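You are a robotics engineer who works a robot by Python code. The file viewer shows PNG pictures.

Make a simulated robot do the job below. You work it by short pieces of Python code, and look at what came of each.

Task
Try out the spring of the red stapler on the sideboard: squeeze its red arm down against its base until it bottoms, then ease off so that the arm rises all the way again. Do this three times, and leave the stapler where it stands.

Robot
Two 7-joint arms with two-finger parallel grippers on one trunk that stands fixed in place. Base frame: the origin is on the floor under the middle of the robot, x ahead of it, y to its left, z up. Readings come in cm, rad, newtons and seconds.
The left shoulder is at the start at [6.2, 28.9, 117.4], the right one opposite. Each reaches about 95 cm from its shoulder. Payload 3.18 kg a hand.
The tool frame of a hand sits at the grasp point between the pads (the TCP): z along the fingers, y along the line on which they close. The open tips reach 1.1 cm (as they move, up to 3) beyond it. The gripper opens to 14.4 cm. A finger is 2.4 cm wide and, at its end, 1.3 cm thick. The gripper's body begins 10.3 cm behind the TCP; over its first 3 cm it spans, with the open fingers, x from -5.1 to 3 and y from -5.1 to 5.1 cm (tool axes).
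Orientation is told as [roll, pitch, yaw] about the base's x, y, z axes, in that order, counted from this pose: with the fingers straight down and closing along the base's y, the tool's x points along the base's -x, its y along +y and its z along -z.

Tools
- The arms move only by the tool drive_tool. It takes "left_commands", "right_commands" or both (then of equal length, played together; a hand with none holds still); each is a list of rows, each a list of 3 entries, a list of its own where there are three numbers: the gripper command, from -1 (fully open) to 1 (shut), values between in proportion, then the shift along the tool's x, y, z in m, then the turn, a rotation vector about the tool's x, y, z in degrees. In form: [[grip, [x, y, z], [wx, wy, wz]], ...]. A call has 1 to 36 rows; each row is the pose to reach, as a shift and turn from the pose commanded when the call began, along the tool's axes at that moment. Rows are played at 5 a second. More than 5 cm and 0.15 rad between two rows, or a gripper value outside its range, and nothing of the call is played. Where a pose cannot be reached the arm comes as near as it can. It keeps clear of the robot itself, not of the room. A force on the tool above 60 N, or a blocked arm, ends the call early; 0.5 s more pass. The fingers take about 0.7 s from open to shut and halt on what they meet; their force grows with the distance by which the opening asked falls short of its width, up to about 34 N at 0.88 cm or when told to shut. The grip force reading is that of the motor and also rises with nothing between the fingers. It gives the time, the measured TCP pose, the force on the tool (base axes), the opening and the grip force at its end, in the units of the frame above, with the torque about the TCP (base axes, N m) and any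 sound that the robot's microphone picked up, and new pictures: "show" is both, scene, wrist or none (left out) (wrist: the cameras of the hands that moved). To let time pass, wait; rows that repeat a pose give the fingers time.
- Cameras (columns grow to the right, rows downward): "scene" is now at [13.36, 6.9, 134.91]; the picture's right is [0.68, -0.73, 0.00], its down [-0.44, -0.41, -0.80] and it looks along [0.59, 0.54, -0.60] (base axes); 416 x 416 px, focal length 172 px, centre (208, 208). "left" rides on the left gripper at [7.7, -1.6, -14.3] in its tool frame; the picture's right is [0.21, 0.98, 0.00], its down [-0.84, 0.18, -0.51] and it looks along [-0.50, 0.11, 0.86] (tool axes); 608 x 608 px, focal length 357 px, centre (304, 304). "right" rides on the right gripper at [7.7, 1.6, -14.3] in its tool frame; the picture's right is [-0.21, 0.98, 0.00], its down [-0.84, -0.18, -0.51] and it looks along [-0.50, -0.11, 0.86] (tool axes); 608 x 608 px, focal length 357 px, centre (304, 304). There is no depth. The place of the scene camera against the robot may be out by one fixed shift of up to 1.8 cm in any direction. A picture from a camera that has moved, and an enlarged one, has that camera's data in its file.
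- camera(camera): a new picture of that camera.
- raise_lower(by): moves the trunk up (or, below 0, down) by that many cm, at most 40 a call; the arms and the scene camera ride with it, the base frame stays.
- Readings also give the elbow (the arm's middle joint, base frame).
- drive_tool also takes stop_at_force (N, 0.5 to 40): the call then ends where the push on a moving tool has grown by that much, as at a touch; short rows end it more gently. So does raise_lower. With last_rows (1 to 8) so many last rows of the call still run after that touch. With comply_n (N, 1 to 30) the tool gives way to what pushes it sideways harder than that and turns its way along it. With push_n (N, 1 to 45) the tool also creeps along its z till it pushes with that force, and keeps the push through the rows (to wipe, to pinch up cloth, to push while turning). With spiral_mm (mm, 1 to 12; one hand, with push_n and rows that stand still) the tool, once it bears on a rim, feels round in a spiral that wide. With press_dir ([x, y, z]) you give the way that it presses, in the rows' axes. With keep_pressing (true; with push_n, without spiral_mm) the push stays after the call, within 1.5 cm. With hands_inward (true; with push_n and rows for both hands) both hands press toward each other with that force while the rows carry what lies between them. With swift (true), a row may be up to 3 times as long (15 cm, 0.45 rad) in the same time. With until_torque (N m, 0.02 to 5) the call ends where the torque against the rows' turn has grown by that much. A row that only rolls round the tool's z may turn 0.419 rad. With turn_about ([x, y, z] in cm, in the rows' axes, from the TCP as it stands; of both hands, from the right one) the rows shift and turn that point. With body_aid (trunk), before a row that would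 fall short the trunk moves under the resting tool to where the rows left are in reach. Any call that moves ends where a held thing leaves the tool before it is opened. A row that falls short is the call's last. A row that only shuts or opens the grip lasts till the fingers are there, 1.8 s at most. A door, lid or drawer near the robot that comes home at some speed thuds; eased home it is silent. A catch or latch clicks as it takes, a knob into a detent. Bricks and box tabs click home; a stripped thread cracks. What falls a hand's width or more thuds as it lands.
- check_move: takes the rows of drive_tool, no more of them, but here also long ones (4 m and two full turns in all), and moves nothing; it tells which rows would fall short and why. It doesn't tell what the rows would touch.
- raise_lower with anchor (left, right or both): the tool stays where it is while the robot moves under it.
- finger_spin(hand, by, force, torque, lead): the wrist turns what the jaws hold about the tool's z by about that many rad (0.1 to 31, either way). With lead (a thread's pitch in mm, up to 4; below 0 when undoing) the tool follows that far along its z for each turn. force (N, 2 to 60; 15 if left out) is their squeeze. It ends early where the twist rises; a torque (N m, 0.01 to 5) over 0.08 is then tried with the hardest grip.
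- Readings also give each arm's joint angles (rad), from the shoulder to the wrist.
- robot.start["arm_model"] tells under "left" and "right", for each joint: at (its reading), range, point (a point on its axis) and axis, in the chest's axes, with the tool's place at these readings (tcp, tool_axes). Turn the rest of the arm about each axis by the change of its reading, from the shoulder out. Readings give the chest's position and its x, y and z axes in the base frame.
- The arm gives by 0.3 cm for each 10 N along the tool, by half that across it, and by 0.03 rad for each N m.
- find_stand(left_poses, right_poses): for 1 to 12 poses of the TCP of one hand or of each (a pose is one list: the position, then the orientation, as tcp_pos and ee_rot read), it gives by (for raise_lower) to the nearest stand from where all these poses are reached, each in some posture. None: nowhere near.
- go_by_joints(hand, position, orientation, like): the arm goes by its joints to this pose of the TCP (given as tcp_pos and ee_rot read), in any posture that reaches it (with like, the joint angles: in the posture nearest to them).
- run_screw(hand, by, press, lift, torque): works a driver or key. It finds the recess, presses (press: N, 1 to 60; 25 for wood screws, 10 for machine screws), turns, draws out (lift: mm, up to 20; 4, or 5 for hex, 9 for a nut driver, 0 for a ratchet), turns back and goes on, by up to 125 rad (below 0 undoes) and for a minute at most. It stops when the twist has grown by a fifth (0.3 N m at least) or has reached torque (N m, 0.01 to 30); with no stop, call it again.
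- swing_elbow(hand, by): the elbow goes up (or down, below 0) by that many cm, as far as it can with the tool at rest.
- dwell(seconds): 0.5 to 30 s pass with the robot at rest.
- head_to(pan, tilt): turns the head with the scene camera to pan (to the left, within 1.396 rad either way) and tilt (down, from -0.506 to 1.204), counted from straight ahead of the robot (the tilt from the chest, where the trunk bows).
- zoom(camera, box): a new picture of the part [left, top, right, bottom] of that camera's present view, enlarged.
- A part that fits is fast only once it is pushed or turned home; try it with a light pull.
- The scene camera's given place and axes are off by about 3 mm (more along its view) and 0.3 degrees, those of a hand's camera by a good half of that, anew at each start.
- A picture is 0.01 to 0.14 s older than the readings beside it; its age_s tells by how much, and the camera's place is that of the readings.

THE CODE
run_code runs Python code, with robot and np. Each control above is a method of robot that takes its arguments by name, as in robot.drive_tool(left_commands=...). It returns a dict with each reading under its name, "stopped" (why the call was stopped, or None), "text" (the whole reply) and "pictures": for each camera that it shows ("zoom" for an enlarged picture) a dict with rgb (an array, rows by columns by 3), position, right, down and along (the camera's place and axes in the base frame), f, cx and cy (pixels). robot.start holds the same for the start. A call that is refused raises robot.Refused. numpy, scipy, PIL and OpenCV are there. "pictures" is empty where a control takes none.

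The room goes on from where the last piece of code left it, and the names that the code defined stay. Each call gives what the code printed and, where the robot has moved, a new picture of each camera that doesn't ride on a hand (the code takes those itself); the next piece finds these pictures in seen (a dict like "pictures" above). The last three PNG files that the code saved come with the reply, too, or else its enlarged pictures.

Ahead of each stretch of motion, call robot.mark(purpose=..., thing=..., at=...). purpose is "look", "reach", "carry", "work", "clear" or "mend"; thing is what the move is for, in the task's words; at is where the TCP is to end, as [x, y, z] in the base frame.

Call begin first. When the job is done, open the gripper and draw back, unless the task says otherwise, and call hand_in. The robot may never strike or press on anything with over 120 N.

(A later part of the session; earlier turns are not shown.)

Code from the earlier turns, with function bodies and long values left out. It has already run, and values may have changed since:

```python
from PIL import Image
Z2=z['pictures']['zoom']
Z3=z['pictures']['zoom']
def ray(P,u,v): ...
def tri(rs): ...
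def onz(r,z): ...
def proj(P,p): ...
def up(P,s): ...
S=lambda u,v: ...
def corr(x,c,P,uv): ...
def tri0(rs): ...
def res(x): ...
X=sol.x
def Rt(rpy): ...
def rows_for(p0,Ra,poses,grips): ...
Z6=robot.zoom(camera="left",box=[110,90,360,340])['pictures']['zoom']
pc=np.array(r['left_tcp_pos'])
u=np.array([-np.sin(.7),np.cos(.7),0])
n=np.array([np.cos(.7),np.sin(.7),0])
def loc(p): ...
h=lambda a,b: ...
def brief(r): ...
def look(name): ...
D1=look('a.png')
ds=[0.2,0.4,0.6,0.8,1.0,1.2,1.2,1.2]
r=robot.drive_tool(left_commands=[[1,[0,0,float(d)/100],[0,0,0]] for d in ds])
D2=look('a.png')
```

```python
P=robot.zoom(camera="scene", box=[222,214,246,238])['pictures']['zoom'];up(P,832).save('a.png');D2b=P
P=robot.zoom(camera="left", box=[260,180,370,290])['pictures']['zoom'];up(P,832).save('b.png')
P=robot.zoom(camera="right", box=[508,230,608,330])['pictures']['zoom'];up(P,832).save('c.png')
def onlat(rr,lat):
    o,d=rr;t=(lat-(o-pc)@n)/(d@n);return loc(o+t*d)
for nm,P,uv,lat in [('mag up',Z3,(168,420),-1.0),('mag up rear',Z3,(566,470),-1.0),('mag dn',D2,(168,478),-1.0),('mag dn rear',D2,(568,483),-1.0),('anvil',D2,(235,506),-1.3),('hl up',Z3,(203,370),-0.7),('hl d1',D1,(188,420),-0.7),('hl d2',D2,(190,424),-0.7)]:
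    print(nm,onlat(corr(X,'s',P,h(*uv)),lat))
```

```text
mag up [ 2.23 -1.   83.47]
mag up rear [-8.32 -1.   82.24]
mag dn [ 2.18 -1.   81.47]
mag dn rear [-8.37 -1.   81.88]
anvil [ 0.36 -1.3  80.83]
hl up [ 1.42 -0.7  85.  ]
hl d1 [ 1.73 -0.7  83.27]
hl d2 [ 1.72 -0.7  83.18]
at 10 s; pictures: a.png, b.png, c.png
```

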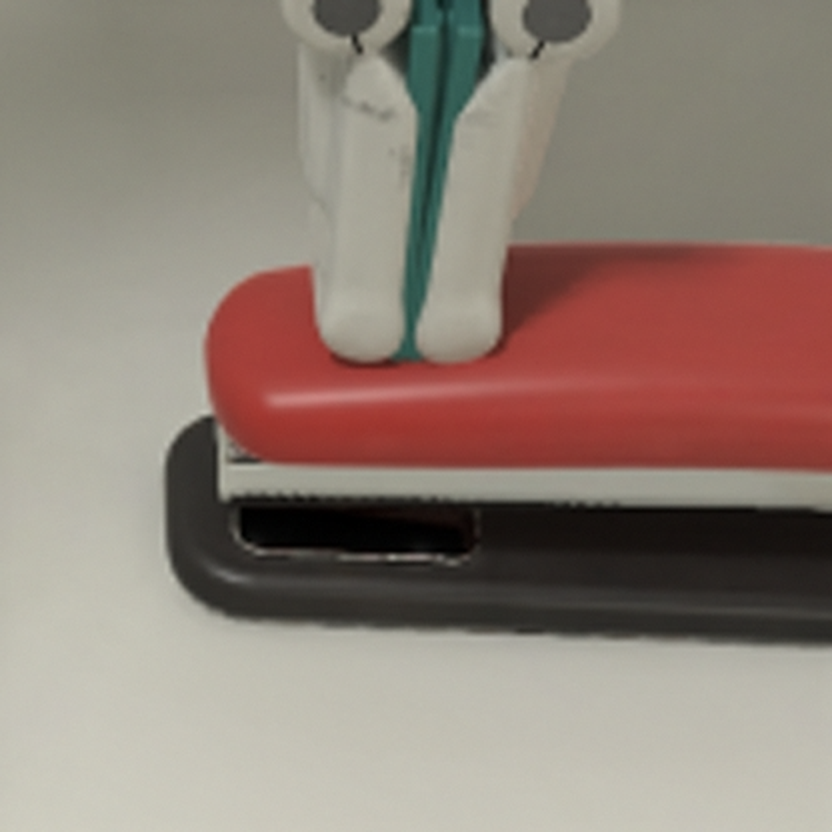

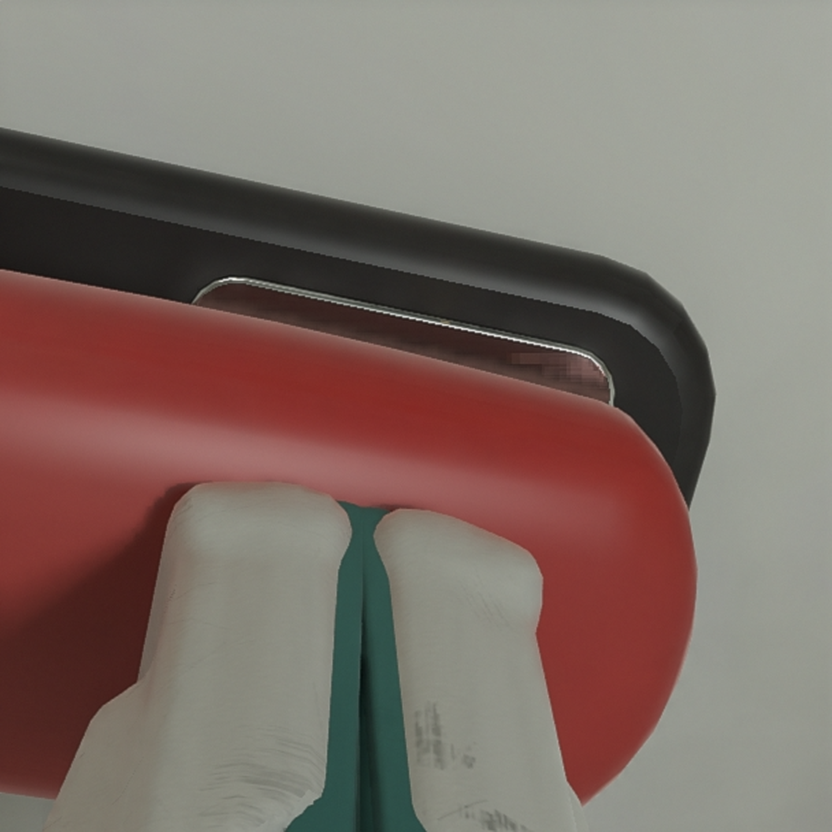

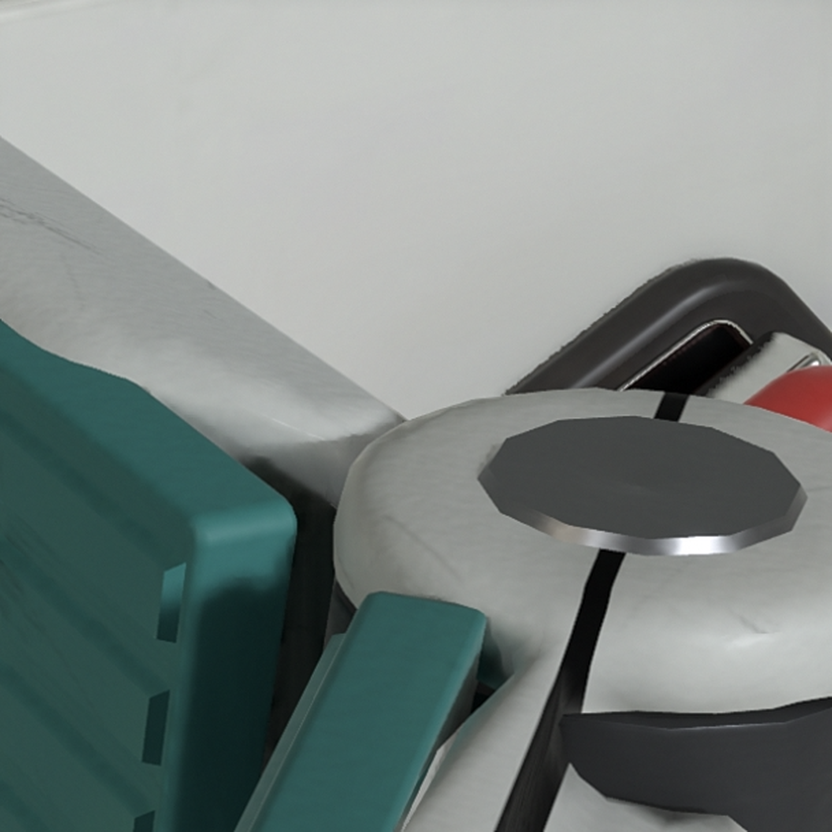

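```python
ds=[0.2,0.4,0.6,0.6,0.6]
r=robot.drive_tool(left_commands=[[1,[0,float(d)/100*0.15,float(d)/100],[0,0,0]] for d in ds])
brief(r);print(r['left_joint angles'])
D3=look('a.png')
```

```text
None | 10.7 [61.99, 36.46, 86.79] [-0.003, -0.006, 0.7] F [-6.0, 5.5, 36.5] T [0.02, 0.16, -0.04] []
[-1.105, 2.498, 0.702, 1.438, 2.372, -1.227, 1.562]
at 11 s; pictures: scene, a.png
```

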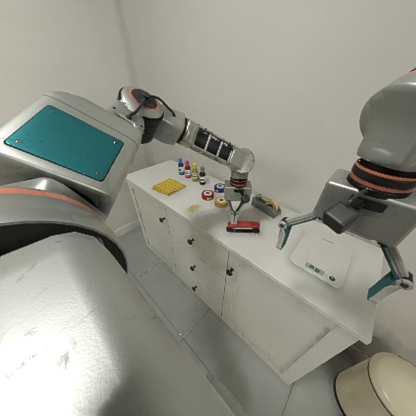

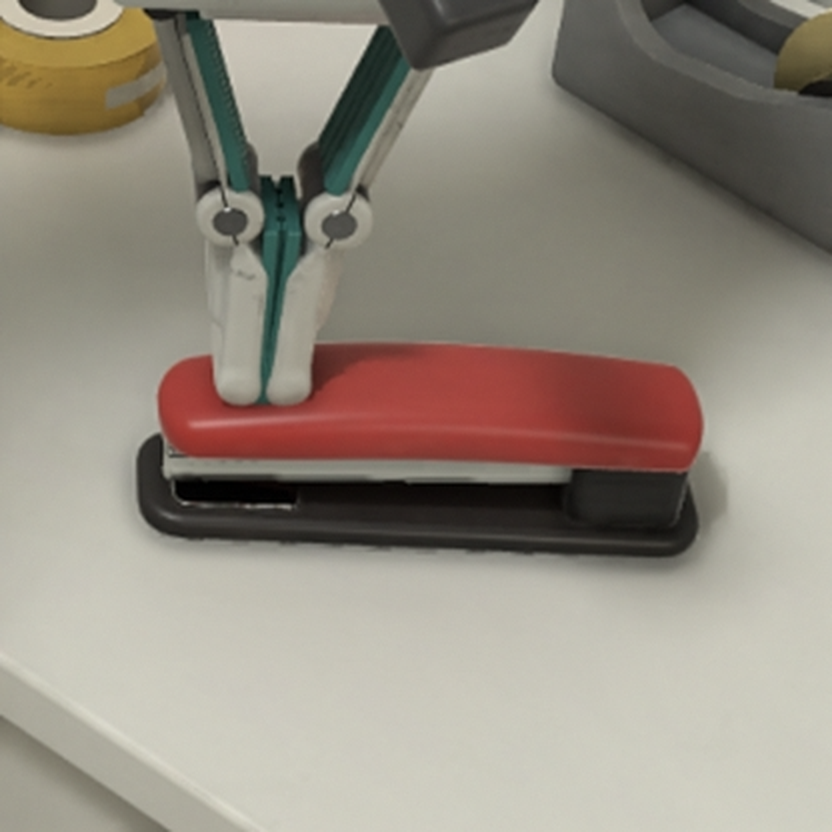

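```python
robot.mark(purpose="work",thing="red arm of the stapler: ease off after the first squeeze",at=[62.1,36.45,89.2])
ds=[0.4,0.9,1.4,1.8,2.2,2.6,3.0,3.4,3.8,4.0]
r=robot.drive_tool(left_commands=[[1,[0,-0.0012*d/4,-float(d)/100],[0,0,0]] for d in ds])
brief(r)
U1=look('a.png')
```

```text
None | 13.1 [62.21, 36.4, 88.98] [0.0, -0.001, 0.703] F [0.2, -0.5, 0.4] T [0.0, -0.04, -0.02] []
at 13 s; pictures: scene, a.png
```

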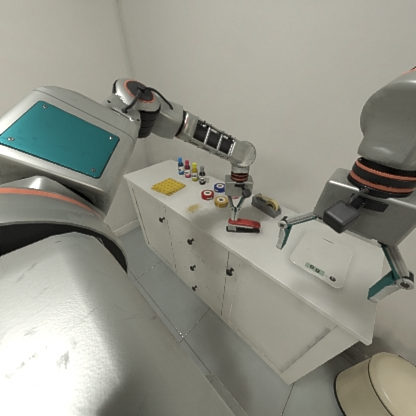

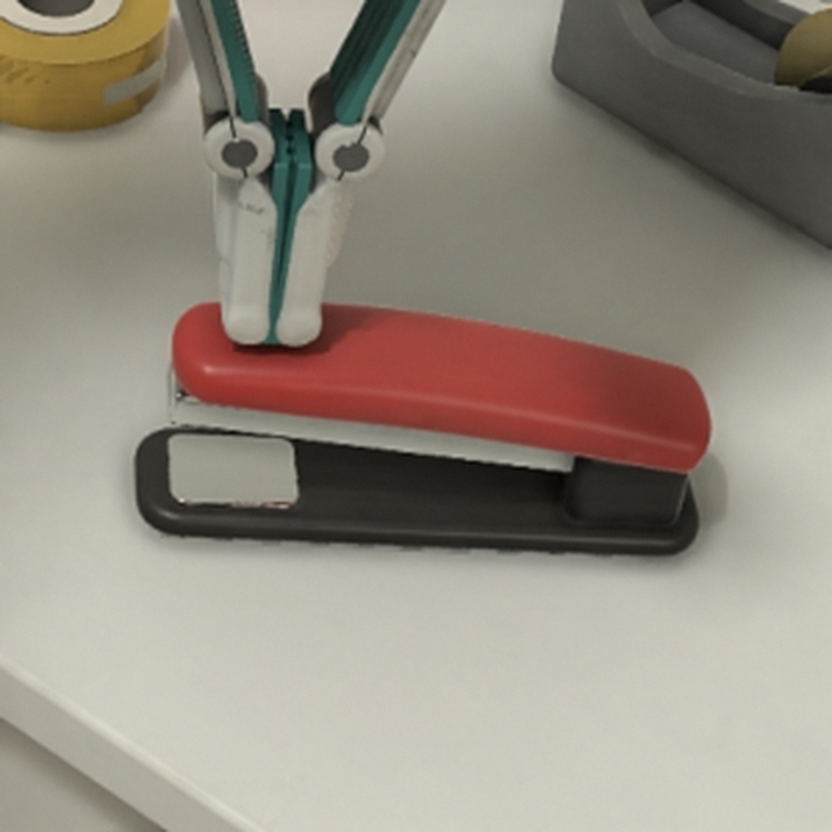

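```python
def squeeze(k):
    robot.mark(purpose="work",thing=f"red arm of the stapler: {k} squeeze",at=[62.0,36.5,86.8])
    ds=[0.4,0.9,1.4,1.8,2.1,2.35,2.6,2.9,3.2,3.4,3.4]
    r=robot.drive_tool(left_commands=[[1,[0,0.002*d/3.4,float(d)/100],[0,0,0]] for d in ds]);brief(r);return r
r=squeeze('second');D4=look('a.png')
assert r['stopped'] is None and r['left_tcp_pos'][2]<86.92 and r['left_wrist_force'][2]>17
robot.mark(purpose="work",thing="red arm of the stapler: ease off after the second squeeze",at=[62.2,36.4,89.1])
ds=[0.4,0.9,1.4,1.8,2.2,2.6,3.0,3.3,3.5]
r=robot.drive_tool(left_commands=[[1,[0,-0.002*d/3.5,-float(d)/100],[0,0,0]] for d in ds]);brief(r)
U2=look('b.png')
```

```text
None | 15.3 [61.97, 36.7, 86.84] [-0.004, -0.004, 0.7] F [-5.5, 4.3, 26.7] T [0.01, 0.12, -0.01] ['heard: thud']
None | 17.5 [62.17, 36.28, 89.14] [-0.002, -0.001, 0.702] F [-0.1, 0.4, 1.5] T [0.0, 0.0, 0.02] []
at 17 s; pictures: scene, a.png, b.png
```

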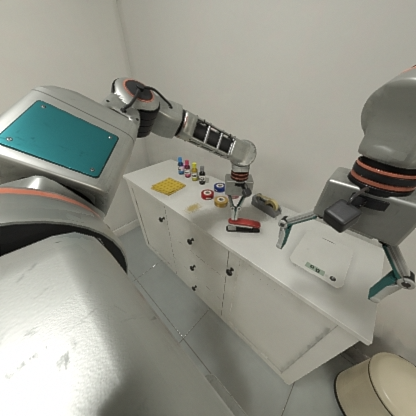

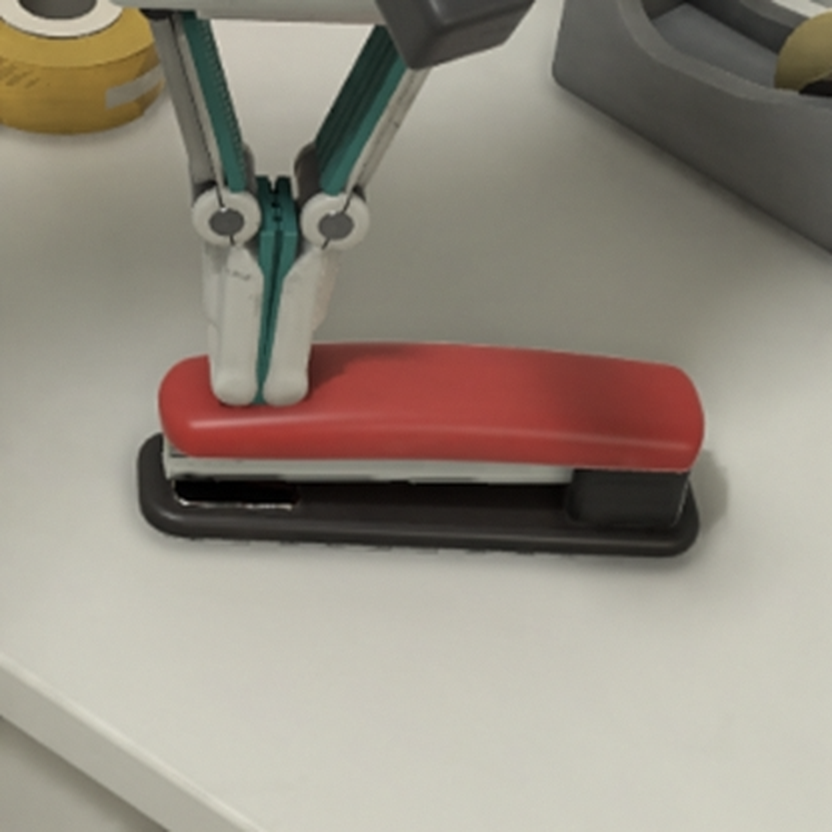

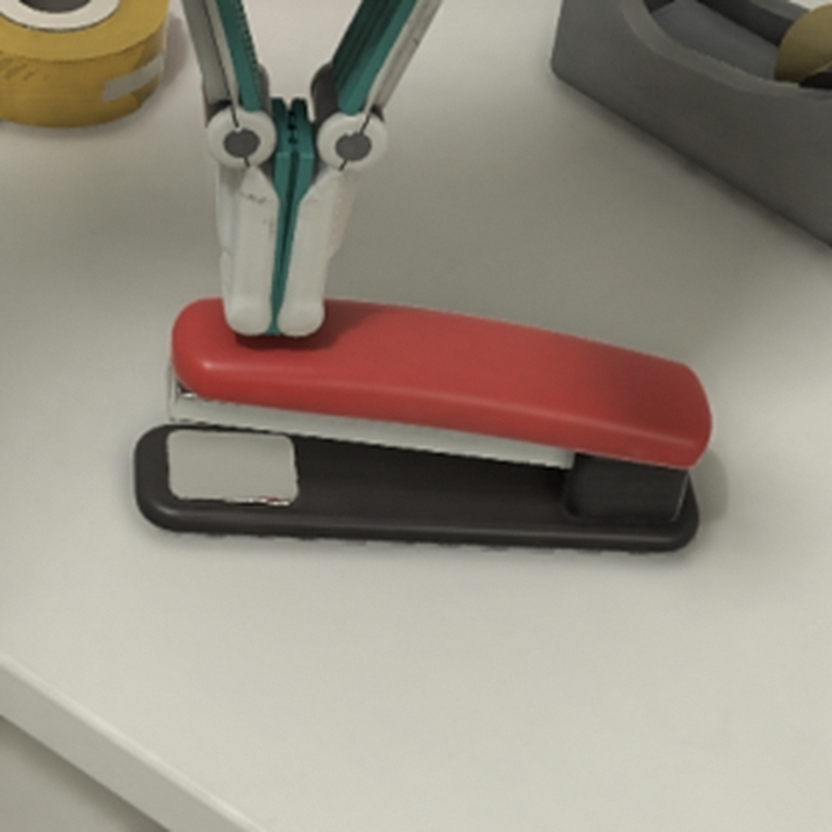

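```python
robot.mark(purpose="work",thing="red arm of the stapler: third squeeze",at=[62.0,36.6,86.8])
ds=[0.45,1.0,1.5,1.9,2.2,2.45,2.7,3.0,3.3,3.5,3.5]
r=robot.drive_tool(left_commands=[[1,[0,0.002*d/3.5,float(d)/100],[0,0,0]] for d in ds]);brief(r)
D5=look('a.png')
assert r['stopped'] is None and r['left_tcp_pos'][2]<86.92 and r['left_wrist_force'][2]>17
robot.mark(purpose="work",thing="red arm of the stapler: ease off after the third squeeze",at=[62.2,36.3,89.1])
ds=[0.4,0.9,1.4,1.8,2.2,2.6,3.0,3.5]
r=robot.drive_tool(left_commands=[[1,[0,-0.002*d/3.5,-float(d)/100],[0,0,0]] for d in ds]);brief(r)
p1=np.array(r['left_tcp_pos']);R1=Rt(r['left_ee_rot'])
end=np.array([54.0,39.0,105.0]);c=p1+[0,0,11]
N=10;poses=[];gr=[]
for i in range(1,N+1):
    t=i/N;s=t*t*(3-2*t)
    poses.append(((1-s)**2*p1+2*s*(1-s)*c+s*s*end,R1));gr.append(float(np.clip(1-2*(i-3)/5,-1,1)))
robot.mark(purpose="clear",thing="red stapler",at=list(map(float,end)))
r=robot.drive_tool(left_commands=rows_for(p1,R1,poses,gr));brief(r);print(r['left_grip_width'])
U3=look('b.png')
```

```text
None | 19.7 [62.08, 36.57, 86.85] [0.002, -0.003, 0.7] F [-8.7, 6.3, 26.6] T [0.05, 0.17, 0.02] ['heard: thud']
None | 21.7 [62.14, 36.34, 89.09] [-0.001, -0.002, 0.701] F [0.0, -0.2, 0.5] T [0.04, 0.01, -0.02] []
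None | 24.2 [54.03, 39.01, 104.92] [-0.005, 0.0, 0.702] F [0.2, -0.2, -0.2] T [0.0, -0.01, 0.0] []
14.41
at 24 s; pictures: scene, a.png, b.png
```

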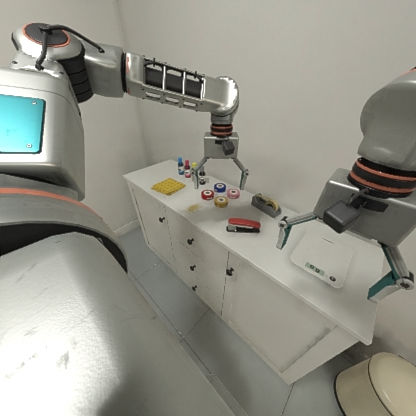

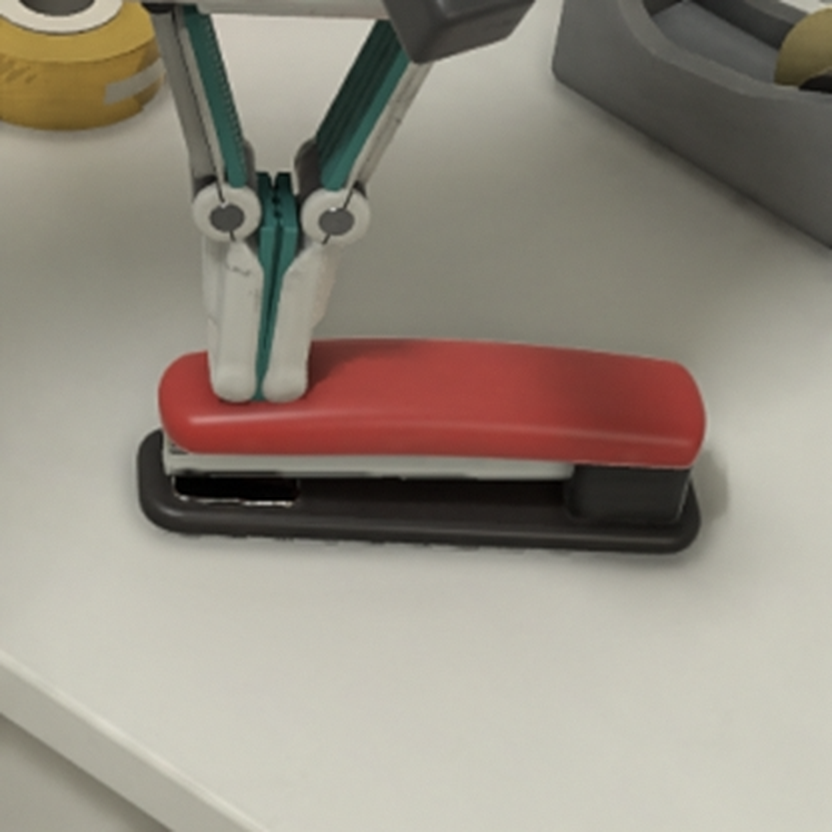

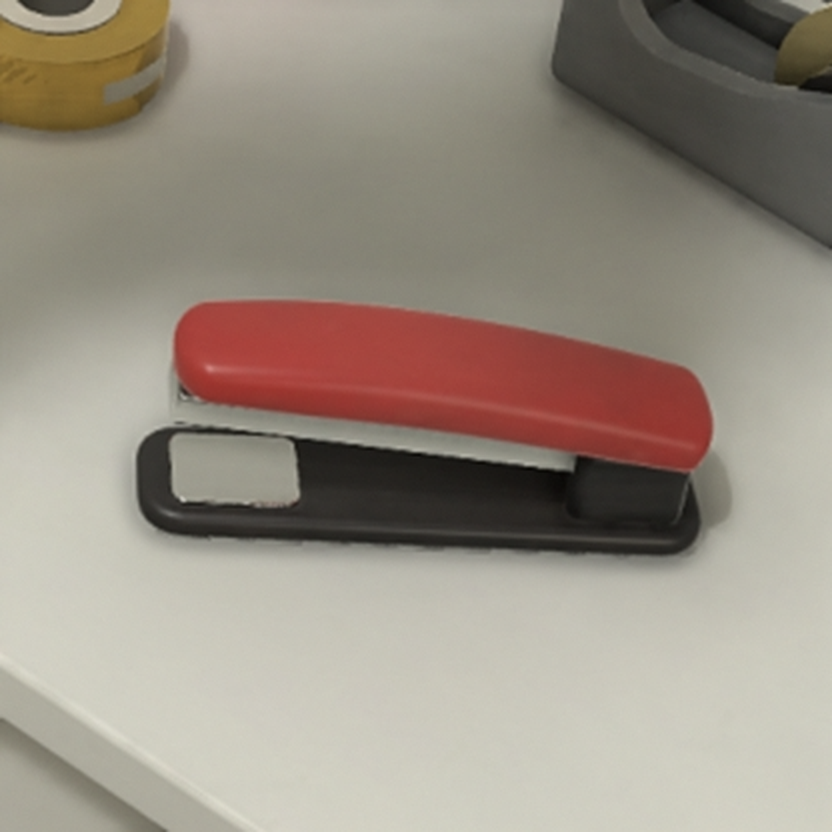

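Request:
hand_in()

```text
Handed in.
```

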